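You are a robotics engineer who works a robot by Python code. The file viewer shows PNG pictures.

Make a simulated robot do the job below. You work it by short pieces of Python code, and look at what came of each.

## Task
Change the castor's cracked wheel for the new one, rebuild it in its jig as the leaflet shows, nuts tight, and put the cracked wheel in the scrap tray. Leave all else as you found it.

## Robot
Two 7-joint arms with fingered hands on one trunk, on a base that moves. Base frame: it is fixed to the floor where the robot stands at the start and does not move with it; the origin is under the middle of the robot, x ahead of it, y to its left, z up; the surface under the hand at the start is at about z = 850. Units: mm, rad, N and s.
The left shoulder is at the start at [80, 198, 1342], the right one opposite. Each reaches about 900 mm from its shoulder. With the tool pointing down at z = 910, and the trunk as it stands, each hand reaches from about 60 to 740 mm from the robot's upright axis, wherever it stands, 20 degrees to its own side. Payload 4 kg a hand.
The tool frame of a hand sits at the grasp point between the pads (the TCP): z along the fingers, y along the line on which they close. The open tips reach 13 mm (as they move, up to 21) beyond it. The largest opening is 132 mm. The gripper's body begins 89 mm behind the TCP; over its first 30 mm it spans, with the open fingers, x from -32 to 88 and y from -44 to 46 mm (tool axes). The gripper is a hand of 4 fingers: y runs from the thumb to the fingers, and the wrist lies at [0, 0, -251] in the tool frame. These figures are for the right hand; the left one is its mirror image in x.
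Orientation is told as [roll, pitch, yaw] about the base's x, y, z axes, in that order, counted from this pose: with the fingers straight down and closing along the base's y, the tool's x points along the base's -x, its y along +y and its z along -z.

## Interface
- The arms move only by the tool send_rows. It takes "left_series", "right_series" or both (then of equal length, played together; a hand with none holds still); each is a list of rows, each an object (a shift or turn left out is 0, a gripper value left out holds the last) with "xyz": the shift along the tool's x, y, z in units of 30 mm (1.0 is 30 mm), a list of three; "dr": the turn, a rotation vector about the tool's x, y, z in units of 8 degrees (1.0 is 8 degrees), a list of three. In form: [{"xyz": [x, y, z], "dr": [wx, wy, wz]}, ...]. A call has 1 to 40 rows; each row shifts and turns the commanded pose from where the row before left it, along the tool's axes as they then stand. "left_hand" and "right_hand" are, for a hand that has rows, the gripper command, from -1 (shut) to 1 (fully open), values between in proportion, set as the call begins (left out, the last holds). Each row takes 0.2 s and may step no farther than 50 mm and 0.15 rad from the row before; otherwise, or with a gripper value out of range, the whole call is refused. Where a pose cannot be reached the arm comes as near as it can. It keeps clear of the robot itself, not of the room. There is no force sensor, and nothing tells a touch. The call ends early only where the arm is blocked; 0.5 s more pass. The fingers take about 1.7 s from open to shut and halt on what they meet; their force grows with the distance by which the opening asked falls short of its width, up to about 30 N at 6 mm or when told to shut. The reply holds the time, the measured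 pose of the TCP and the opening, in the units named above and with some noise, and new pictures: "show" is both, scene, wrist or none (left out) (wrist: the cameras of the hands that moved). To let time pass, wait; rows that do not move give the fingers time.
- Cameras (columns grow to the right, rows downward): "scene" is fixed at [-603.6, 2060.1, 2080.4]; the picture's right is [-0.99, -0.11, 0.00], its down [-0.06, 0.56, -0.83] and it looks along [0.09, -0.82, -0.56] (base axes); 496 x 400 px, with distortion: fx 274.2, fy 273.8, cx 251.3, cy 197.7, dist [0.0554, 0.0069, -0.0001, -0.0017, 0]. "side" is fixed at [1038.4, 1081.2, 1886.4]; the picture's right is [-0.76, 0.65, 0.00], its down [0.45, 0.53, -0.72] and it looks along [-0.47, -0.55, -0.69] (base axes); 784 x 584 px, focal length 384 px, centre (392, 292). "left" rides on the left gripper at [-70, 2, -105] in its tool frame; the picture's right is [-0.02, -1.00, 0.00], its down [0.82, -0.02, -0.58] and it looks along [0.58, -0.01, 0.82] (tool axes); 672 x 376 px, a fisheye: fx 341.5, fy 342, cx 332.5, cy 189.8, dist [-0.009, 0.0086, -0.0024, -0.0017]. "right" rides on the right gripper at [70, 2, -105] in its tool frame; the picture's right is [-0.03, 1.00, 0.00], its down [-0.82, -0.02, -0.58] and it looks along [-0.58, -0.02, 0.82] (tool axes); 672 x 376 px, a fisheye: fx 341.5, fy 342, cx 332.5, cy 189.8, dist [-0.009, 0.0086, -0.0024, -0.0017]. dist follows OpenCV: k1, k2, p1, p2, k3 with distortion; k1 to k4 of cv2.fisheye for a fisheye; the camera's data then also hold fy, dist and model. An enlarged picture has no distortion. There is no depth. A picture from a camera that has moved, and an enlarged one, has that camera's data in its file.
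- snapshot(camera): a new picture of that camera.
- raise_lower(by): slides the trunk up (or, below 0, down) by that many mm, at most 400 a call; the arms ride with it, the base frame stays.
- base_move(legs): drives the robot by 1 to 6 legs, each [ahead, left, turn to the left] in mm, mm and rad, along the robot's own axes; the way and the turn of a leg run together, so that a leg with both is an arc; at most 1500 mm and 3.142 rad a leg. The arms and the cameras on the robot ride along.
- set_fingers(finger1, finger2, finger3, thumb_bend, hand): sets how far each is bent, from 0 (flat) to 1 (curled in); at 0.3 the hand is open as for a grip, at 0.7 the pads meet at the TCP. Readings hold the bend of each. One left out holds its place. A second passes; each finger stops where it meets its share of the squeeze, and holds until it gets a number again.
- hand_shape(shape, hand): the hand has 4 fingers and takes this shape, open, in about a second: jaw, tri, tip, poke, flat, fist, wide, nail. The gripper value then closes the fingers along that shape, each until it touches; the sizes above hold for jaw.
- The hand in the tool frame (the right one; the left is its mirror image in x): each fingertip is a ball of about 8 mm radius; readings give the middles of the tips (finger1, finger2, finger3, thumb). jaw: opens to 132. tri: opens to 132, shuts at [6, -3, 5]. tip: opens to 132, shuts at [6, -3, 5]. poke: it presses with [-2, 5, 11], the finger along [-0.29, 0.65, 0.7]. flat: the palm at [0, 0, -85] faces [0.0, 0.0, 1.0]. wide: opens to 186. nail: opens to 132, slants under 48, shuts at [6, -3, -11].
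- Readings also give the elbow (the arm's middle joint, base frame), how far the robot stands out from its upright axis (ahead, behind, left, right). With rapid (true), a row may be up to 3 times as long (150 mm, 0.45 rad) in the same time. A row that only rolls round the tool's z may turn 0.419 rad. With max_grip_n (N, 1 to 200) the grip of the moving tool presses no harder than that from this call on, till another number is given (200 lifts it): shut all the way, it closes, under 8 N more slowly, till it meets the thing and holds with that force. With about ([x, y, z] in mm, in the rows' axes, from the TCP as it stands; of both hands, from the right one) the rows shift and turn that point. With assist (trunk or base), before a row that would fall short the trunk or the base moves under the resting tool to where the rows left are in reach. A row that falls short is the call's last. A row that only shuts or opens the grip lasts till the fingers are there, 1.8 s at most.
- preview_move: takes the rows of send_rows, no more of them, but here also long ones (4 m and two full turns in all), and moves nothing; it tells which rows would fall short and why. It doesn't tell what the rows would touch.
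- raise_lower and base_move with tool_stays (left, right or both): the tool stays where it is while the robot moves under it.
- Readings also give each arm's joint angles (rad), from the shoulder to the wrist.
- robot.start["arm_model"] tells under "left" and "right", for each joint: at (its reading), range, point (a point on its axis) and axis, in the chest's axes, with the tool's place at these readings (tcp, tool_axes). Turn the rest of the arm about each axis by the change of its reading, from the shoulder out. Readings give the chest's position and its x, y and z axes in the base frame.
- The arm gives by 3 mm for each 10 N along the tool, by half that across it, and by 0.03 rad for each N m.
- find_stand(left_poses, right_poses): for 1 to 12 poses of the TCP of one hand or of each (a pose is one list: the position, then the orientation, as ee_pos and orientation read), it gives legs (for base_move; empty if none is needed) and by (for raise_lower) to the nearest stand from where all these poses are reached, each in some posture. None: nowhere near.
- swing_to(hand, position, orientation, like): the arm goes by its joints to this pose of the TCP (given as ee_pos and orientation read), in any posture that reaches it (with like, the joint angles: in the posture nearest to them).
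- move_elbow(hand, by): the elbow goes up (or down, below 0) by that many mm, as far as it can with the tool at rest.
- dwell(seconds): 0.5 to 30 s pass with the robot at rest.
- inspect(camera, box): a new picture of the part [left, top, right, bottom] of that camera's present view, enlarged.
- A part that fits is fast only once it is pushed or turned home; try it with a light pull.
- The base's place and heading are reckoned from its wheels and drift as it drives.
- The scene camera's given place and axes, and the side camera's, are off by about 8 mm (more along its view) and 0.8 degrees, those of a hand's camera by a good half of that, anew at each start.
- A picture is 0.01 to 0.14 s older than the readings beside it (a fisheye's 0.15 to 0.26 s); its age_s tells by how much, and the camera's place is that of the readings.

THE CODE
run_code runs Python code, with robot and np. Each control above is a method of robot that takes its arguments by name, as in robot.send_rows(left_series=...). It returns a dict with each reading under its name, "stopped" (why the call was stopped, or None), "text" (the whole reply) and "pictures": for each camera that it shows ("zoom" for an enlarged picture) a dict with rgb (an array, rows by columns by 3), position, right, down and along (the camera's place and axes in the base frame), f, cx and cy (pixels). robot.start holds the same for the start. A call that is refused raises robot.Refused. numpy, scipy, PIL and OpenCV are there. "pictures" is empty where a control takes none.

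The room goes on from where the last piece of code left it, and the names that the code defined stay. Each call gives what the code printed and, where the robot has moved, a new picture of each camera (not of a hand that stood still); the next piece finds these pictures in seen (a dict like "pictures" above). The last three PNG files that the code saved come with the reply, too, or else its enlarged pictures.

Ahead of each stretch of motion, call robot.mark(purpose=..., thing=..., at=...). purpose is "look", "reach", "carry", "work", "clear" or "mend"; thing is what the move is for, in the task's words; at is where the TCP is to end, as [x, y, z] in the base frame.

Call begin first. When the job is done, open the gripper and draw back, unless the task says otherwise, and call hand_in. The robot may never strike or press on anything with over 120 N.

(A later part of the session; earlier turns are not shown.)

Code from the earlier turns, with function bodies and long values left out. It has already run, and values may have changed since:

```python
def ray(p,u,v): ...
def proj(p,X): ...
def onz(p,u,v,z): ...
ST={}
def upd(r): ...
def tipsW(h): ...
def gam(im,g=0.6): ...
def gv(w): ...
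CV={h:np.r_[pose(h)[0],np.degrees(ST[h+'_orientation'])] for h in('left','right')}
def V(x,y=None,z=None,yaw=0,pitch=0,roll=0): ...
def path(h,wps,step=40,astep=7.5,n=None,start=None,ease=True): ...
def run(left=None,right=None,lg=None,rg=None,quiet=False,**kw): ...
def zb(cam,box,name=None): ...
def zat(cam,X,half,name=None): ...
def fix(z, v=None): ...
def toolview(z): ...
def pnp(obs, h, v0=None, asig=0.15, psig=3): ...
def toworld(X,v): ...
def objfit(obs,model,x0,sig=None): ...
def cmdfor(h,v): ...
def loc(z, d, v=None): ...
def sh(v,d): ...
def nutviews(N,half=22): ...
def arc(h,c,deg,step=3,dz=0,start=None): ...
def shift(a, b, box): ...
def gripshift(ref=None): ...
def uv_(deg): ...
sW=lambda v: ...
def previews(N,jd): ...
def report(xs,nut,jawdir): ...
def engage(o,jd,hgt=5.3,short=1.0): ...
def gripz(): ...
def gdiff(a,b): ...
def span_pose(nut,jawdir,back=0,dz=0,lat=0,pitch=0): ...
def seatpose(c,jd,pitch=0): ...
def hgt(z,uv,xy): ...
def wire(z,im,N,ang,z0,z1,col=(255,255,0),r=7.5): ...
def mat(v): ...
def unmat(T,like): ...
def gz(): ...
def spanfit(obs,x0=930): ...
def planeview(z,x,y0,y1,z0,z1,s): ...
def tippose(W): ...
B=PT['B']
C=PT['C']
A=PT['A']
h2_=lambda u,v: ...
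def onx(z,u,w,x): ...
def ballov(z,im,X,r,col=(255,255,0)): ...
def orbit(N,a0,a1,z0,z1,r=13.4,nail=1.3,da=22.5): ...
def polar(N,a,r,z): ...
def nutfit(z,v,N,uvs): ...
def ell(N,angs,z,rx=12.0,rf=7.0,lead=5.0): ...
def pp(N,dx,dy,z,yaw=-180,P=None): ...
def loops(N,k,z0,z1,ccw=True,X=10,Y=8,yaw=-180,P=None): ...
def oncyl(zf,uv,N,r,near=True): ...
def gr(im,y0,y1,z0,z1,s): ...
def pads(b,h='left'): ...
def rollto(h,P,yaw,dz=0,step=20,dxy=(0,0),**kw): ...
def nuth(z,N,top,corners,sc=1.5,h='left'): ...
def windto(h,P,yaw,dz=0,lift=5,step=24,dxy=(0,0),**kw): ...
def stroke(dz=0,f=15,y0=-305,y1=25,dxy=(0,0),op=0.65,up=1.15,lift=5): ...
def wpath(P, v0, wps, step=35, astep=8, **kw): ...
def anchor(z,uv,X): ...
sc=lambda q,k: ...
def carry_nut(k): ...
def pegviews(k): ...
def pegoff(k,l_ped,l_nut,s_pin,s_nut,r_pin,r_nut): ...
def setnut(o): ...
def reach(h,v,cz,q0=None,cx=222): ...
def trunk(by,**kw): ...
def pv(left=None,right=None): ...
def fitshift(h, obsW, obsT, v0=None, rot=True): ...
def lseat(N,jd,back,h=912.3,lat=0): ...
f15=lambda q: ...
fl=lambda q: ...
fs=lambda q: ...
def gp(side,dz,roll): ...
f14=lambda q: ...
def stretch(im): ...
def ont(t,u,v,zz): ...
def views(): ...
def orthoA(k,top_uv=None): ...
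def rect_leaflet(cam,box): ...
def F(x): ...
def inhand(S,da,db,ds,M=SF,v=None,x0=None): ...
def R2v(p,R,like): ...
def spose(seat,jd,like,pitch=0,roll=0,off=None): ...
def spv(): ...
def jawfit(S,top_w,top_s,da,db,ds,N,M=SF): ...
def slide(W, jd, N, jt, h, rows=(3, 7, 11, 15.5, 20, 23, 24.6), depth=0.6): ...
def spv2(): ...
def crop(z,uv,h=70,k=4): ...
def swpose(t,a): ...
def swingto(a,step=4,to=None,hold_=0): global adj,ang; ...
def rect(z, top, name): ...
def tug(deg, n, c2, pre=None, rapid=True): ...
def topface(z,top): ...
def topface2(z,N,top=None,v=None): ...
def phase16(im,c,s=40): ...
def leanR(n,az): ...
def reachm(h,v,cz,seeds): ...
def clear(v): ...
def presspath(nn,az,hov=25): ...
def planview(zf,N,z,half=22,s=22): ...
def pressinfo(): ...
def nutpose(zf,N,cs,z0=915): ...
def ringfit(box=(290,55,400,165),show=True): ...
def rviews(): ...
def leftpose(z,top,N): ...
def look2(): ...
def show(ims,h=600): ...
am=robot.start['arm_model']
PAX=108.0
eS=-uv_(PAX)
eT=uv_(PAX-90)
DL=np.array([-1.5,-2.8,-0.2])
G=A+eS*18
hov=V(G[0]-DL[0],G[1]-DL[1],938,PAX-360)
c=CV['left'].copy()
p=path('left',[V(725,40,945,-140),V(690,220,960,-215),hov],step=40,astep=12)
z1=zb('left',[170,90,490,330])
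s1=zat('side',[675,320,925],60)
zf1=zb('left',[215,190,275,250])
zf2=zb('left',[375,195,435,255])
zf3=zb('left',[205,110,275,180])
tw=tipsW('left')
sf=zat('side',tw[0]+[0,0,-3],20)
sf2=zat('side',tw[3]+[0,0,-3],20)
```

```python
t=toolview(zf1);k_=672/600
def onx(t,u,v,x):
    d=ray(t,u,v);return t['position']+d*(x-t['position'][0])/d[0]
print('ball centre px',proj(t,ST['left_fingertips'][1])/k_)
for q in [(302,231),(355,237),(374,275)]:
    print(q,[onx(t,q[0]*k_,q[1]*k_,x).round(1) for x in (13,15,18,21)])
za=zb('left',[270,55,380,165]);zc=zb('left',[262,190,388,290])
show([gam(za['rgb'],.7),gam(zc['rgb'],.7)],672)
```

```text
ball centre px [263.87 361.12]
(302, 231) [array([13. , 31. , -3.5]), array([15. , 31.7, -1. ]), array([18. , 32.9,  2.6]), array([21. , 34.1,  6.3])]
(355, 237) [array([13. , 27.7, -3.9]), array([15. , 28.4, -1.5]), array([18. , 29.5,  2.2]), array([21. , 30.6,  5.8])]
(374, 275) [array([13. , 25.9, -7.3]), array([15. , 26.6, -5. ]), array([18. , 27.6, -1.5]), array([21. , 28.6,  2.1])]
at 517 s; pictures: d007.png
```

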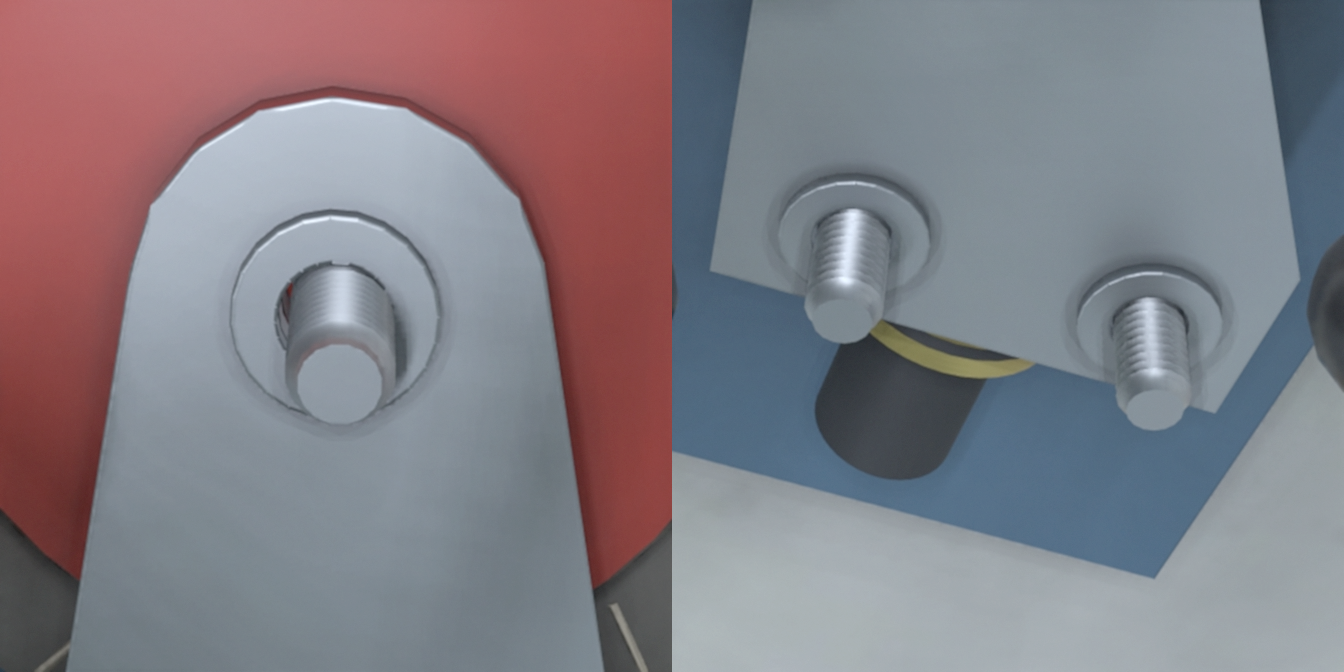

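```python
v=pnp([(za,{tuple(A):(339,384)}),(zc,{tuple(B):(169,320),tuple(C):(482,410)})],'left')
zaf,zcf=fix(za,v),fix(zc,v)
def st_(X): d=X-A;return np.array([d@eS,d@eT]).round(1)
for nm,zz,q in [('pl1',zcf,(39,270)),('pl2',zcf,(543,413)),('pl3',zcf,(627,281)),('Ledge',zcf,(80,0)),('Redge',zcf,(589,0)),('La',zaf,(72,660)),('Ra',zaf,(603,660)),('Lb',zaf,(133,272)),('Rb',zaf,(545,266)),('tip',zaf,(333,100)),('gL',zaf,(80,580)),('gR',zaf,(595,586))]:
    X=onz(zz,*q,906.4 if nm[0]!='g' else 903.4);print(nm,X.round(1),st_(X))
print('B',st_(B),'C',st_(C),'TCP',st_(v[:3]))
PLREF0=dict(za=za,zc=zc,v=v.copy(),cv=CV['left'].copy())
```

```text
pnp [ 671.62  321.78  939.87   -0.36   -0.16 -251.54] d [-1.92 -3.37  1.87 -0.36 -0.16  0.46] res 0.105
pl1 [660.1 259.5 906.4] [ 74.1 -30.8]
pl2 [719.8 257.8 906.4] [94.1 25.4]
pl3 [720.3 279.6 906.4] [73.5 32.7]
Ledge [655.6 294.7 906.4] [ 39.2 -24.2]
Redge [701.6 311.4 906.4] [37.5 24.7]
La [655.  302.8 906.4] [ 31.3 -22.2]
Ra [697.4 318.2 906.4] [29.8 22.8]
Lb [650.7 337.  906.4] [ -2.6 -15.8]
Rb [679.5 348.  906.4] [-4.1 15. ]
tip [660.6 353.9 906.4] [-15.6  -1.1]
gL [653.7 308.7 903.4] [ 25.3 -21.6]
gR [694.8 323.1 903.4] [24.3 21.8]
B [ 67.6 -15.2] C [79.3 16.5] TCP [18.4 -0.6]
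at 517 s; pictures: none, as the robot has not moved
```

```python
G=A+eS*20+eT*0.2
off=v-CV['left']
tg=V(G[0],G[1],905.5,PAX-360)-off*[1,1,.7,1,1,1]
robot.mark(purpose='reach',thing='upper plate',at=list(tg[:3]))
p=path('left',[tg],step=12);run(left=p+[p[-1]]*2)
za=zb('left',[270,100,380,210]);zc=zb('left',[255,235,395,340]);s1=zat('side',[675,320,910],50)
show([gam(za['rgb'],.7),gam(zc['rgb'],.7)],672);show([gam(s1['rgb'],.7)],700)
print(ST['left_fingertips'])
```

```text
518.1 l cmd [ 674.8  323.9  904.2    0.4    0.2 -252.5] err [-1.17 -3.98  1.21 -0.19  0.13  0.63] camerr [-1.01 -4.75  1.01 -0.19  0.1   0.53] w 48.2 q [0.321, -0.279, 1.073, 1.211, 1.14, -2.681, -2.007] chestz 1315.7
[[-17.9, 32.0, -10.6], [17.5, 32.3, -10.0], [17.9, -32.3, -10.9], [-18.8, -31.0, -10.6]]
at 518 s; pictures: scene, left, side, d008.png, d009.png
```

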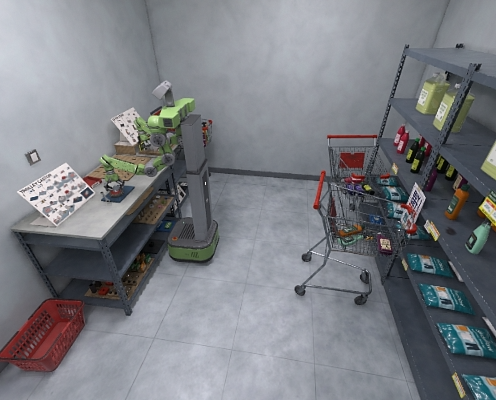

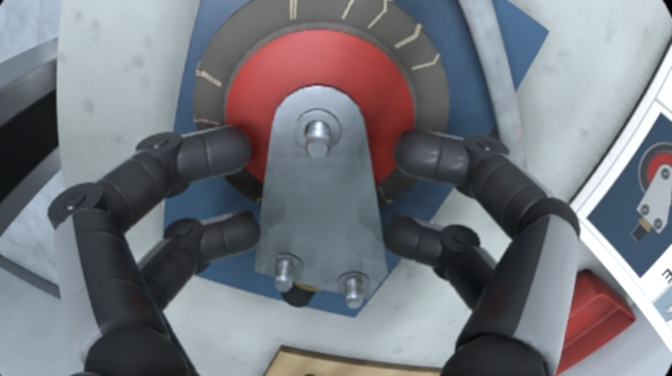

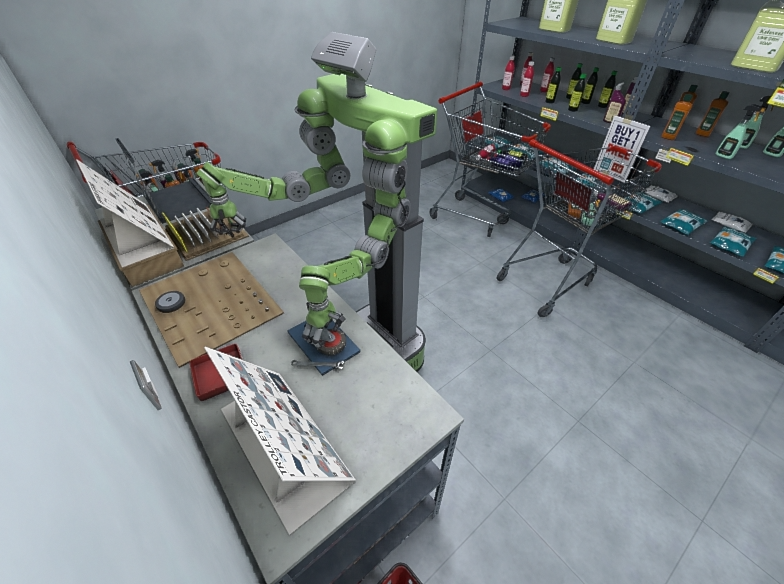

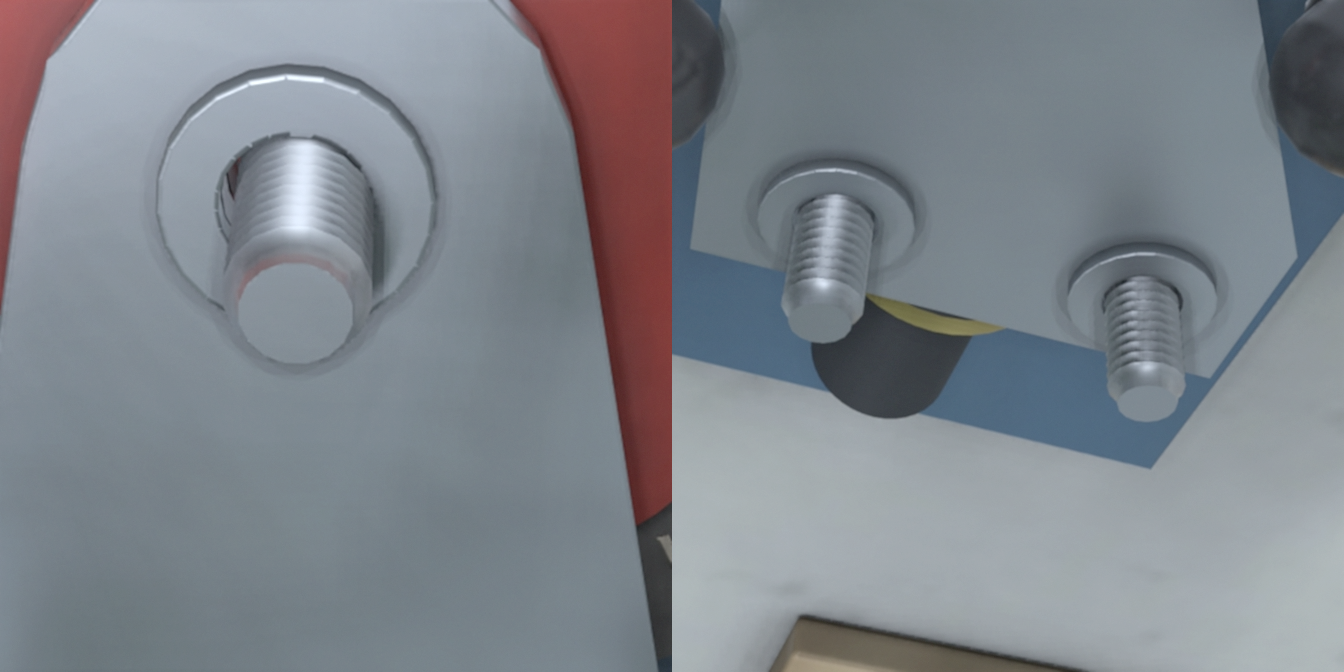

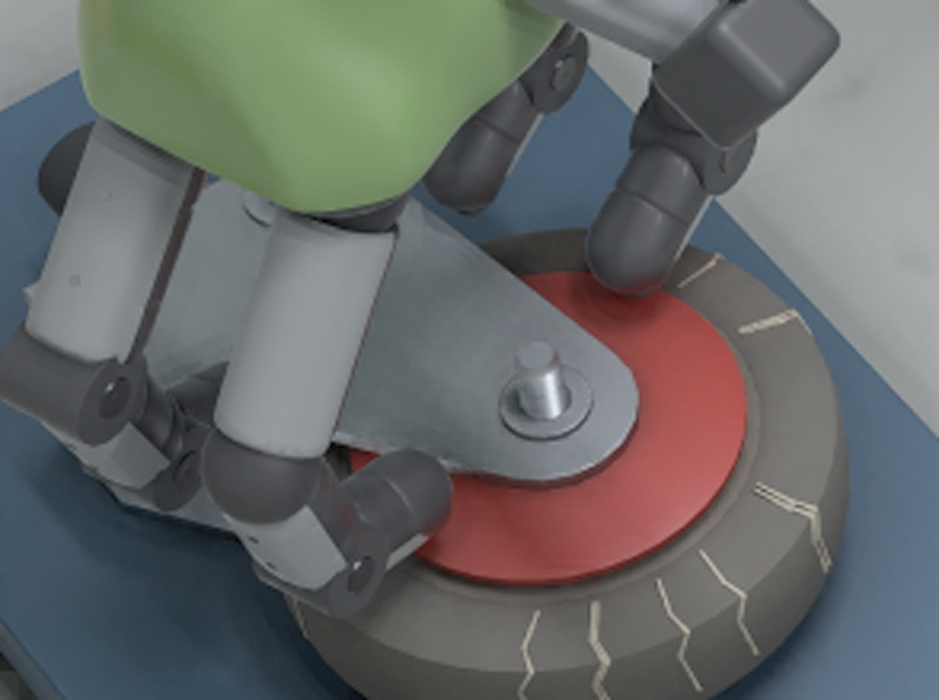

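```python
v=pnp([(za,{tuple(A):(295,313)}),(zc,{tuple(B):(820-672,323),tuple(C):(1148-672,403)})],'left')
print('TCP',st_(v[:3]),[np.r_[st_(toworld(t,v)),toworld(t,v)[2].round(1)] for t in ST['left_fingertips']])
PLREF1=dict(za=za,zc=zc,v=v.copy(),cv=CV['left'].copy())
```

```text
pnp [ 673.9   318.95  904.6     0.14    0.29 -252.11] d [-0.87 -4.93  0.41 -0.23  0.14  0.35] res 0.15
TCP [21.8  0.7] [array([  3.8, -31.2, 915.2]), array([ 39.2, -31.6, 914.8]), array([ 39.7,  33. , 915.5]), array([  3. ,  31.8, 915. ])]
at 518 s; pictures: none, as the robot has not moved
```

```python
tg=sh(CV['left'],eS*-1.3+eT*-0.6+[0,0,-3.8])
robot.mark(purpose='reach',thing='upper plate',at=list(tg[:3]))
run(left=[tg,tg])
run(left=[tg]*8,lg=-1,max_grip_n=10)
print(ST['left_fingertips'])
z1=zb('left',[200,70,450,320]);s1=zat('side',[675,320,910],50)
show([gam(z1['rgb'],.7),gam(s1['rgb'],.7)],700)
```

```text
518.7 l cmd [ 673.8  324.9  900.4    0.4    0.2 -252.5] err [-1.2  -4.33  0.51 -0.19  0.13  0.63] camerr [ 0.62 -4.48  0.   -0.2   0.17  0.61] w 48.2 q [0.325, -0.278, 1.054, 1.223, 1.129, -2.669, -2.023] chestz 1315.7
521.5 l cmd [ 673.8  324.9  900.4    0.4    0.2 -252.5] err [-1.3  -4.23  0.81 -0.3   0.24  0.63] camerr [ 0.6  -4.4   0.26 -0.27  0.21  0.65] w 36.1 q [0.325, -0.278, 1.054, 1.225, 1.129, -2.669, -2.023] chestz 1315.7
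[[-18.3, 20.9, -10.8], [17.9, 29.7, -10.9], [18.3, -31.5, -11.7], [-18.1, -24.0, -11.3]]
at 522 s; pictures: scene, left, side, d010.png
```

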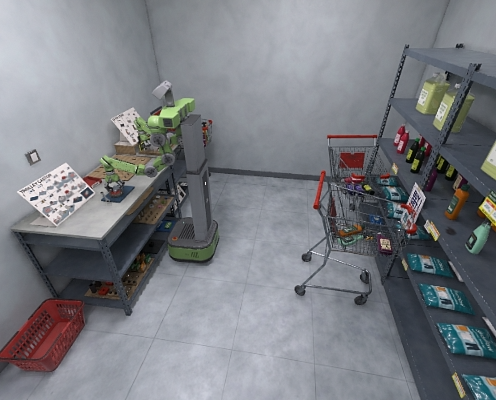

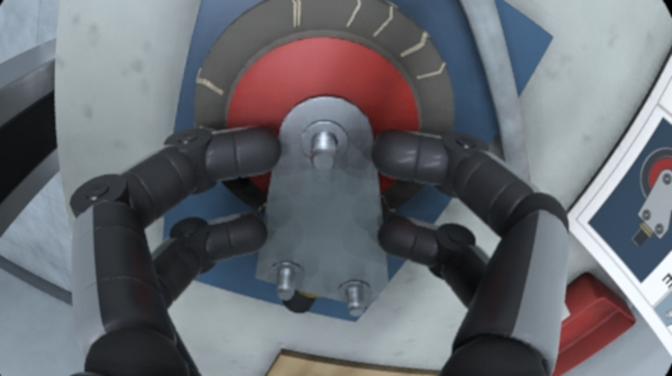

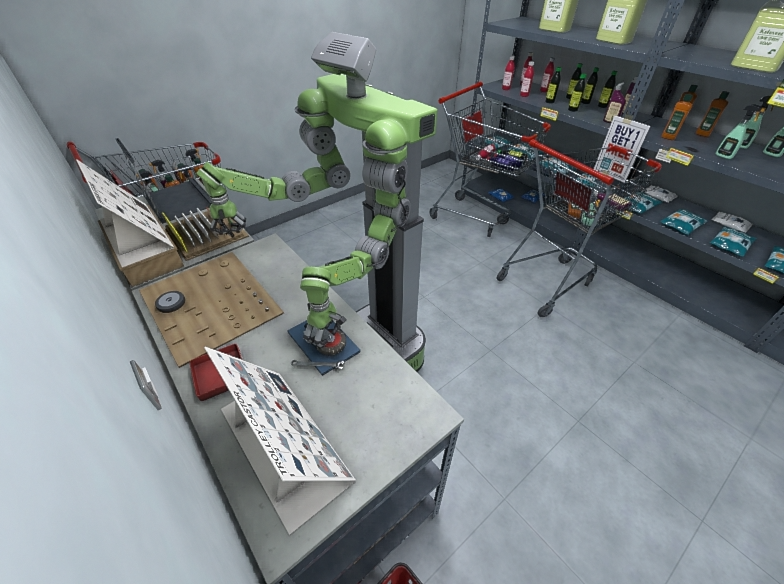

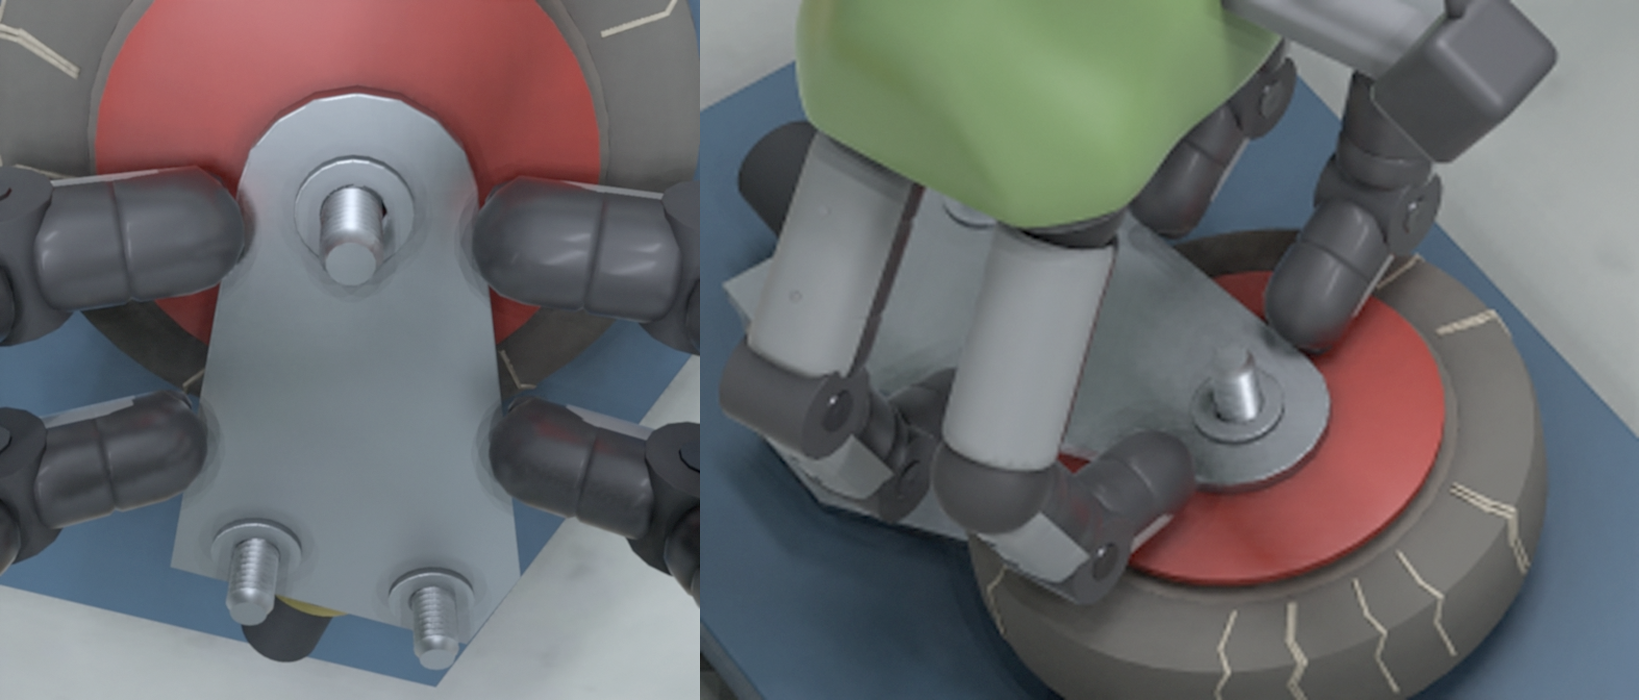

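```python
c=CV['left'].copy()
run(left=[sh(c,[0,0,-.6])]*3,lg=-1,max_grip_n=28)
print(ST['left_fingertips'])
z0=zb('left',[200,70,450,320])
robot.mark(purpose='carry',thing='upper plate',at=list(sh(c,[0,0,5])[:3]))
run(left=[sh(c,[0,0,1]),sh(c,[0,0,3]),sh(c,[0,0,5]),sh(c,[0,0,5]),sh(c,[0,0,5])])
print(ST['left_fingertips'])
z1=zb('left',[200,70,450,320]);s1=zat('side',[675,320,910],50)
show([gam(z0['rgb'],.7),gam(z1['rgb'],.7)],700);show([gam(s1['rgb'],.7)],700)
```

```text
522.2 l cmd [ 673.8  324.9  899.8    0.4    0.2 -252.5] err [-1.5  -4.23  1.21 -0.25  0.13  0.52] camerr [ 0.39 -4.37  0.67 -0.28  0.14  0.65] w 35.3 q [0.325, -0.278, 1.052, 1.227, 1.127, -2.667, -2.025] chestz 1315.7
[[-18.3, 20.9, -10.8], [17.9, 29.7, -10.9], [18.3, -31.5, -11.7], [-18.6, -24.1, -10.8]]
523.7 l cmd [ 673.8  324.9  905.4    0.4    0.2 -252.5] err [-0.9  -4.93  1.21 -0.13  0.13  0.52] camerr [-0.06 -4.28  0.4  -0.13  0.09  0.61] w 9.9 q [0.325, -0.304, 1.119, 1.176, 1.112, -2.649, -2.04] chestz 1315.7
[[-18.1, 6.9, -14.4], [17.9, 6.1, -17.1], [17.6, -5.6, -17.8], [-19.1, -12.1, -13.7]]
at 524 s; pictures: scene, left, side, d011.png, d012.png
```

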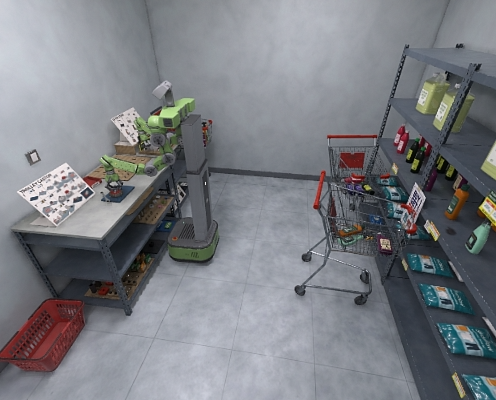

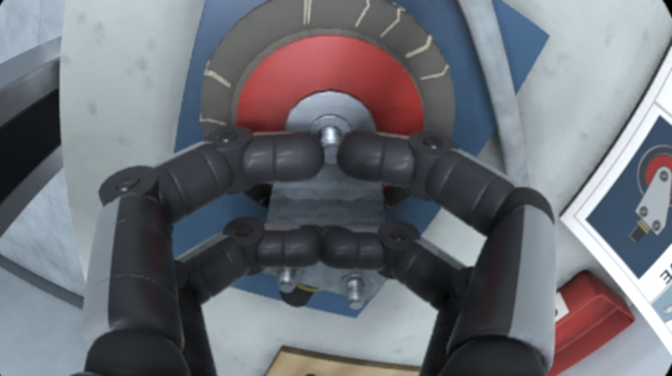

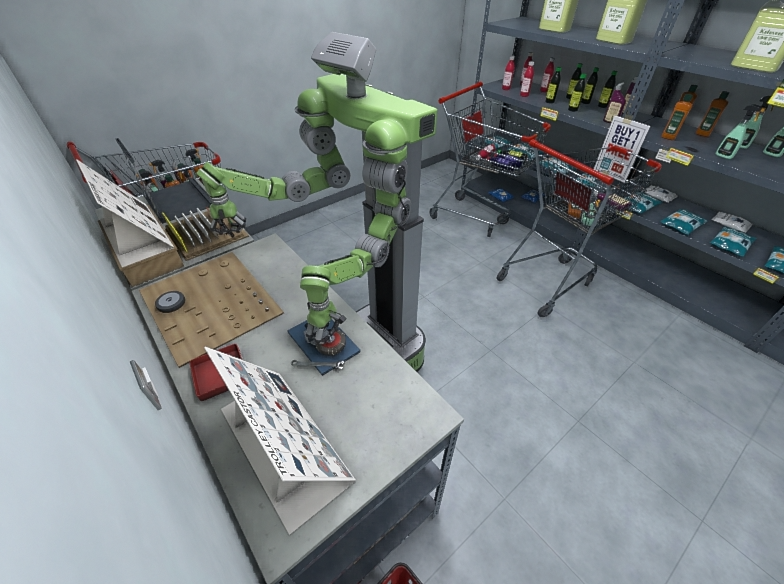

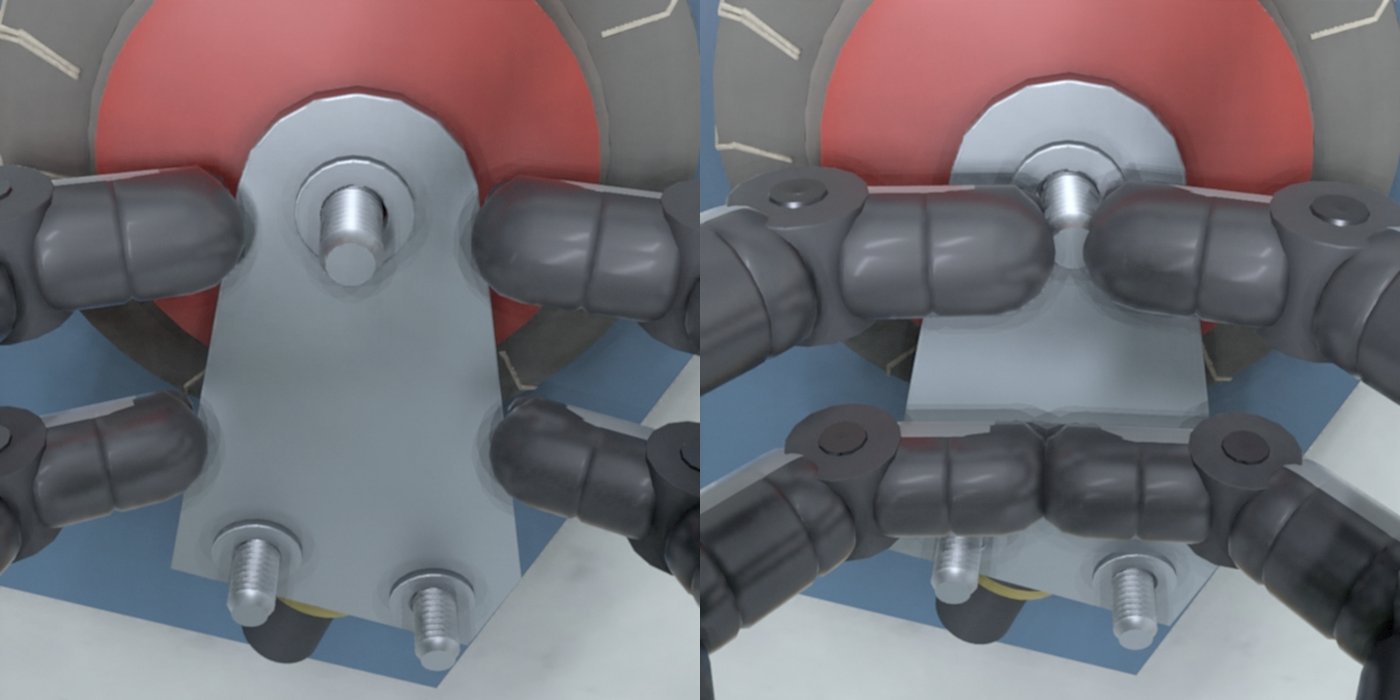

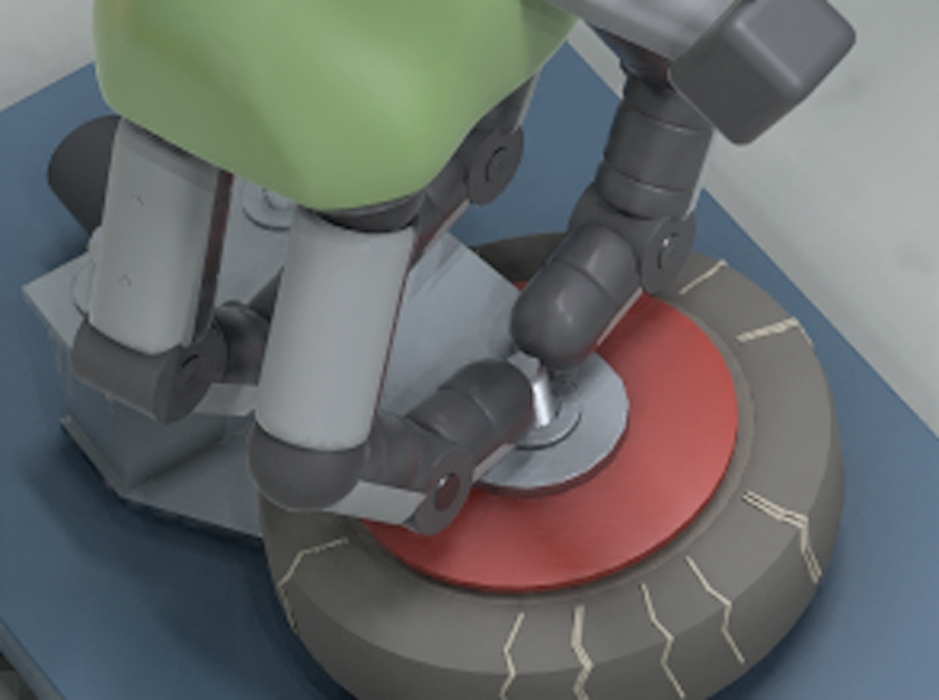

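```python
c=CV['left'].copy();off=v-PLREF1['cv']
G=A+eS*51.5+eT*0.6
tg=V(G[0],G[1],921,PAX-360,-2)-off
robot.mark(purpose='mend',thing='upper plate',at=list(tg[:3]))
run(left=[sh(c,[0,0,6]),sh(c,eS*6+[0,0,20]),sh(c,eS*16+[0,0,30])],lg=gv(40),max_grip_n=24)
r=upd(robot.hand_shape(shape='jaw',hand='left'))
p=path('left',[sh(tg,[0,0,8]),tg],step=7,n=5);run(left=p+[p[-1]]*2,lg=gv(74))
print(ST['left_fingertips'])
za=zb('left',[272,0,376,100]);zc=zb('left',[255,150,395,270]);s1=zat('side',[682,295,910],55)
show([gam(za['rgb'],.7),gam(zc['rgb'],.7)],672);show([gam(s1['rgb'],.7)],700)
```

```text
524.8 l cmd [ 678.7  309.7  935.4    0.4    0.2 -252.5] err [-0.44 -2.91  0.71 -0.3   0.19  0.58] camerr [ 0.98 -2.05 -0.68 -0.25 -0.06  0.57] w 44.6 q [0.284, -0.342, 1.279, 1.087, 1.183, -2.733, -1.929] chestz 1315.7
527.6 l cmd [ 683.8  295.6  920.6    0.2   -2.1 -252.4] err [ 0.17 -3.5   0.81 -0.11 -0.04  0.41] camerr [ 0.38 -3.76  1.22 -0.15 -0.13  0.45] w 74.0 q [0.218, -0.333, 1.227, 1.094, 1.059, -2.644, -1.957] chestz 1319.4
[[-17.7, 45.3, 5.3], [18.2, 44.7, 4.7], [18.3, -45.6, 4.9], [-17.8, -44.9, 4.8]]
at 528 s; pictures: scene, left, side, d013.png, d014.png
```

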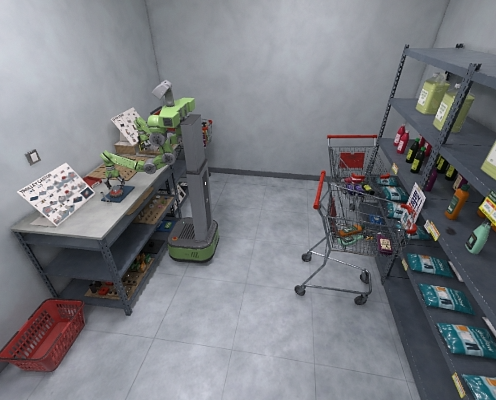

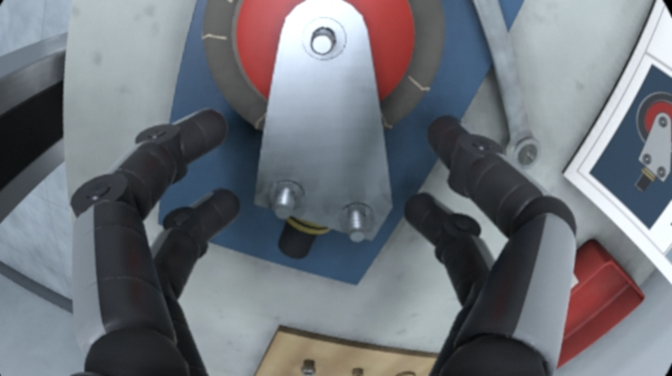

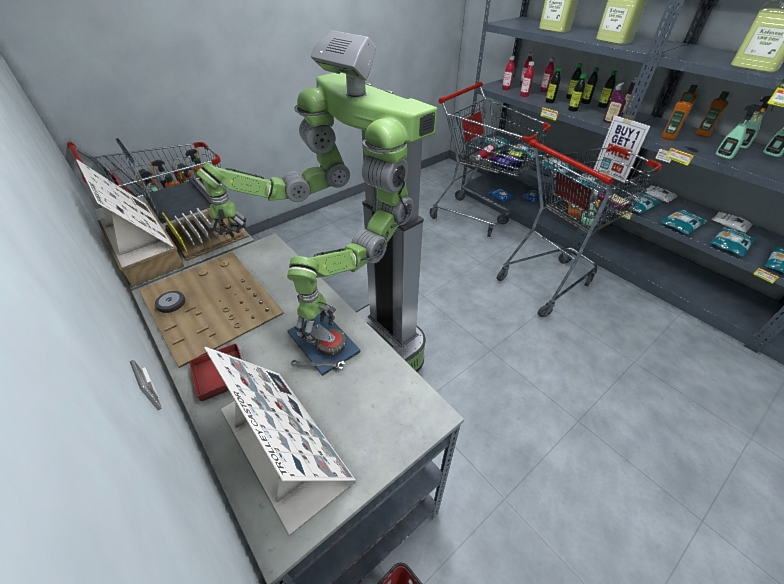

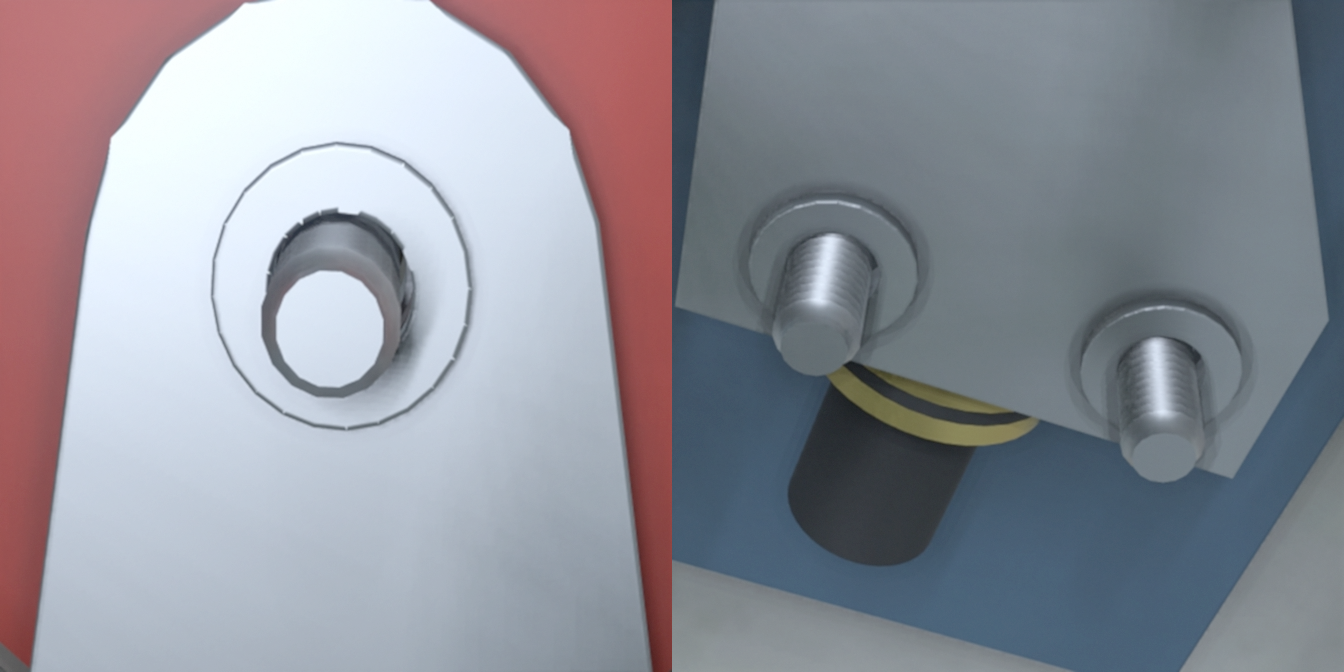

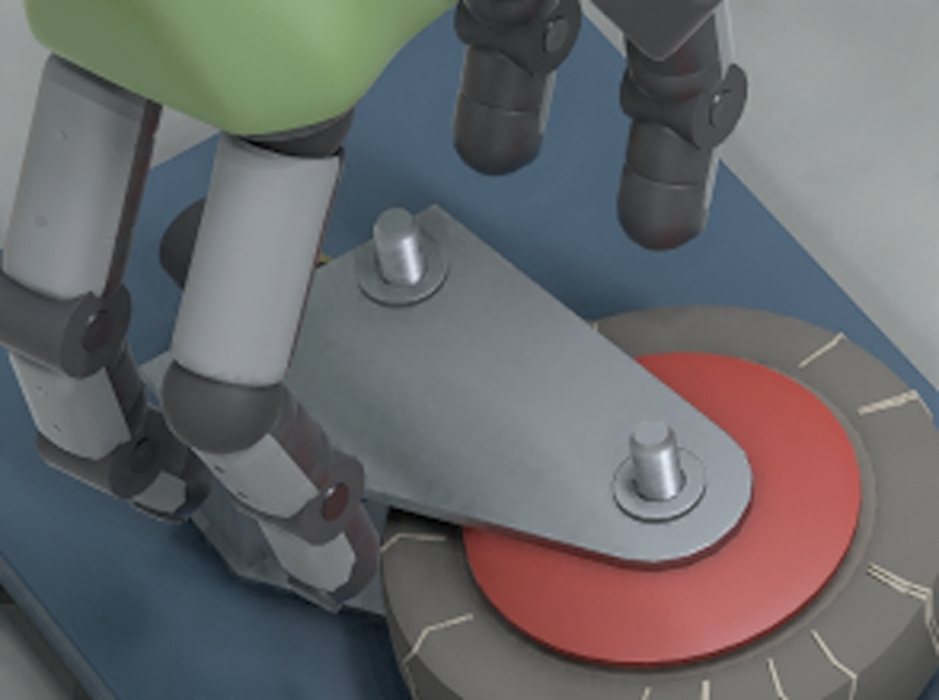

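```python
v=pnp([(za,{tuple(A):(330,328)}),(zc,{tuple(B):(141,351),tuple(C):(492,457)})],'left')
def ftips(v,h='left'): print('TCP',st_(v[:3]),[np.r_[st_(toworld(t,v)),toworld(t,v)[2].round(1)] for t in ST[h+'_fingertips']])
ftips(v)
zcf=fix(zc,v);zaf=fix(za,v)
for nm,zz,q in [('pl1',zcf,(4,307)),('pl2',zcf,(560,479)),('pl3',zcf,(656,320)),('La',zaf,(38,660)),('Ra',zaf,(648,660))]:
    X=onz(zz,*q,906.4);print(nm,X.round(1),st_(X))
```

```text
pnp [ 682.63  291.68  921.52    0.03   -2.21 -251.99] d [-1.2  -3.93  0.93 -0.19 -0.07  0.36] res 0.18
TCP [50.4  0.6] [array([ 32.6, -44.7, 916.9]), array([ 68.5, -44.1, 916.2]), array([ 68.5,  46.2, 915.9]), array([ 32.5,  45.5, 917.4])]
pl1 [660.2 260.  906.4] [ 73.6 -30.6]
pl2 [719.8 257.9 906.4] [94.1 25.5]
pl3 [720.4 280.  906.4] [73.2 32.9]
La [654.7 311.  906.4] [ 23.5 -20. ]
Ra [693.7 324.9 906.4] [22.2 21.4]
at 528 s; pictures: none, as the robot has not moved
```

```python
c=CV['left'].copy();tg=sh(c,eS*0.7+[0,0,-8.4])
robot.mark(purpose='reach',thing='upper plate',at=list(tg[:3]))
run(left=[sh(c,eS*.4+[0,0,-5]),tg,tg])
run(left=[tg]*3,lg=-1,max_grip_n=24)
print(ST['left_fingertips'])
z0=zb('left',[200,0,450,280]);zc=zb('left',[250,165,400,285]);za=zb('left',[272,0,376,100]);s1=zat('side',[682,295,910],55)
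show([gam(za['rgb'],.7),gam(zc['rgb'],.7)],672);show([gam(z0['rgb'],.7),gam(s1['rgb'],.7)],700)
```

```text
528.4 l cmd [ 684.   294.9  912.2    0.2   -2.1 -252.4] err [ 0.06 -2.34  2.91 -0.11 -0.04  0.41] camerr [ 0.94 -1.92  0.54 -0.09 -0.29  0.51] w 74.2 q [0.218, -0.321, 1.19, 1.107, 1.037, -2.618, -1.977] chestz 1319.4
530.7 l cmd [ 684.   294.9  912.2    0.2   -2.1 -252.4] err [-1.04 -3.64  5.01  0.    0.07  0.58] camerr [ 0.4  -3.19  3.92 -0.14 -0.04  0.64] w 39.1 q [0.22, -0.321, 1.199, 1.101, 1.045, -2.623, -1.974] chestz 1319.3
[[-17.9, 25.5, 5.0], [18.3, 32.0, 4.0], [18.1, -30.7, 4.4], [-18.5, -21.6, 4.3]]
at 531 s; pictures: scene, left, side, d015.png, d016.png
```

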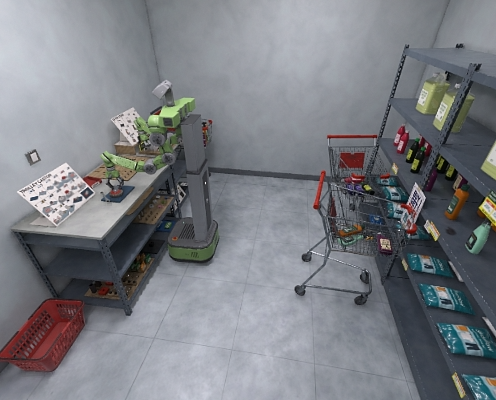

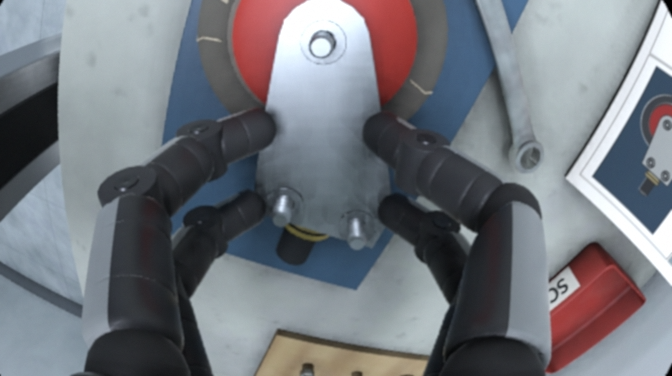

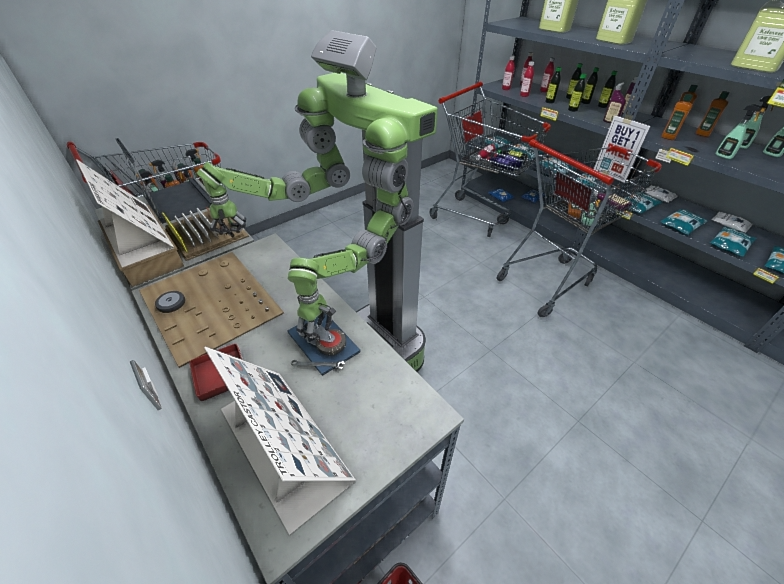

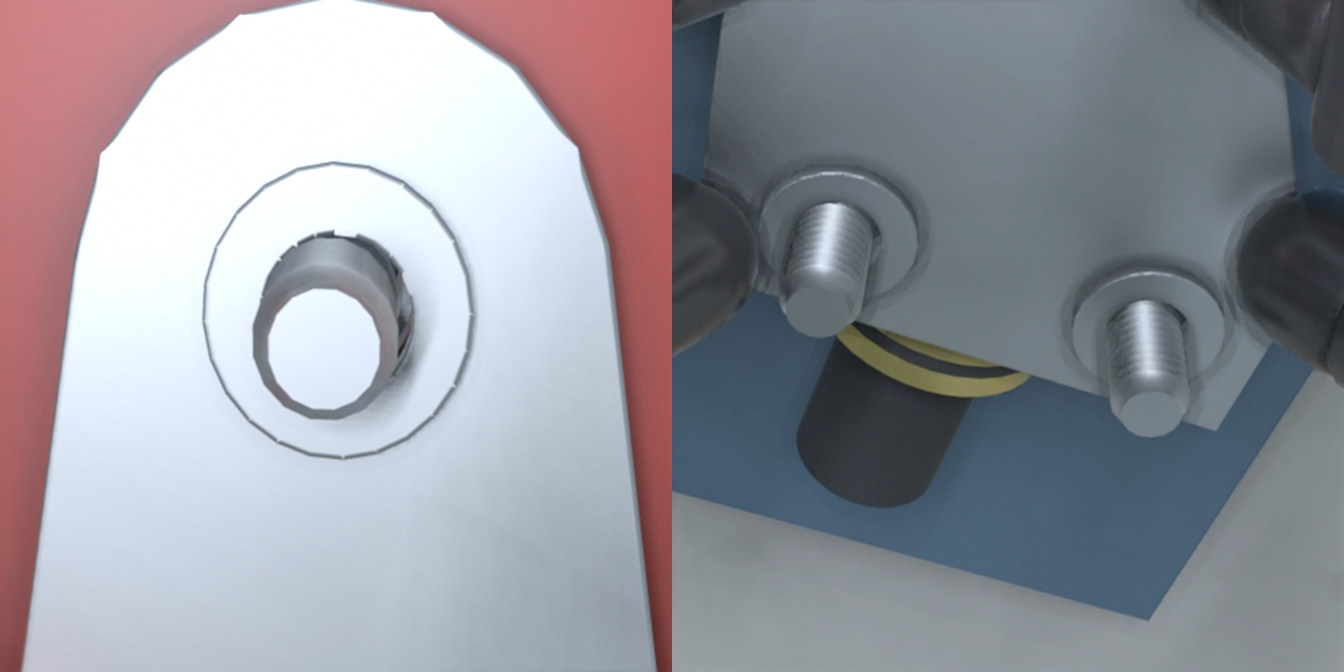

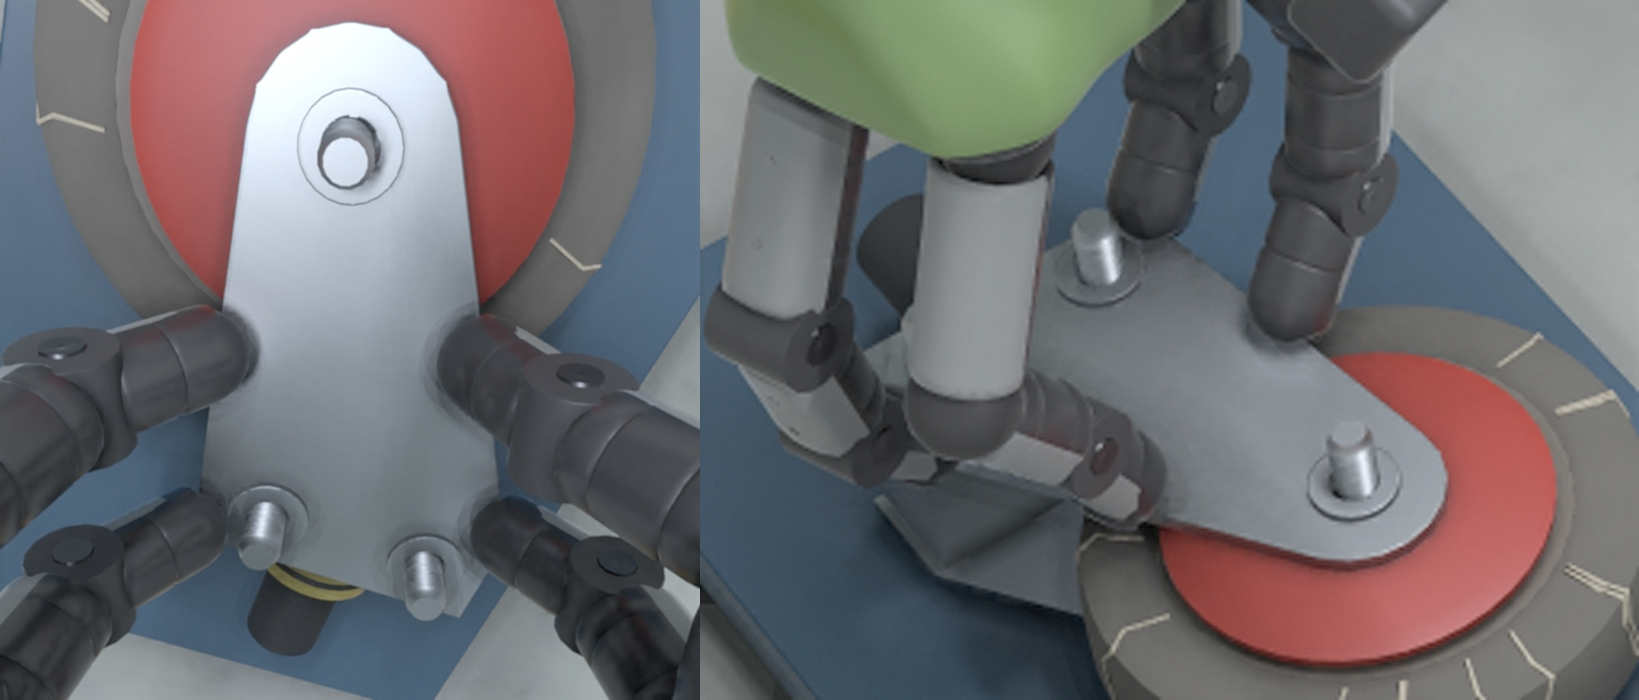

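```python
v2=pnp([(za,{tuple(A):(325,349)}),(zc,{tuple(B):(820-672,312),tuple(C):(1150-672,413)})],'left');ftips(v2)
zz=[zb('left',[205,90,295,180]),zb('left',[350,90,440,180])]
s2=zat('side',[655,300,905],25)
show([stretch(gam(q['rgb'],.6)) for q in zz],672)
show([stretch(gam(s2['rgb'],.6))],800)
```

```text
pnp [ 682.79  292.09  917.09    0.12   -2.11 -251.79] d [-1.26 -2.85  4.9  -0.11  0.02  0.56] res 0.15
TCP [50.1  0.9] [array([ 32.1, -24.7, 912.8]), array([ 68.4, -31.1, 912.5]), array([ 67.9,  31.6, 912. ]), array([ 31.4,  22.4, 913.4])]
at 531 s; pictures: d017.png, d018.png
```

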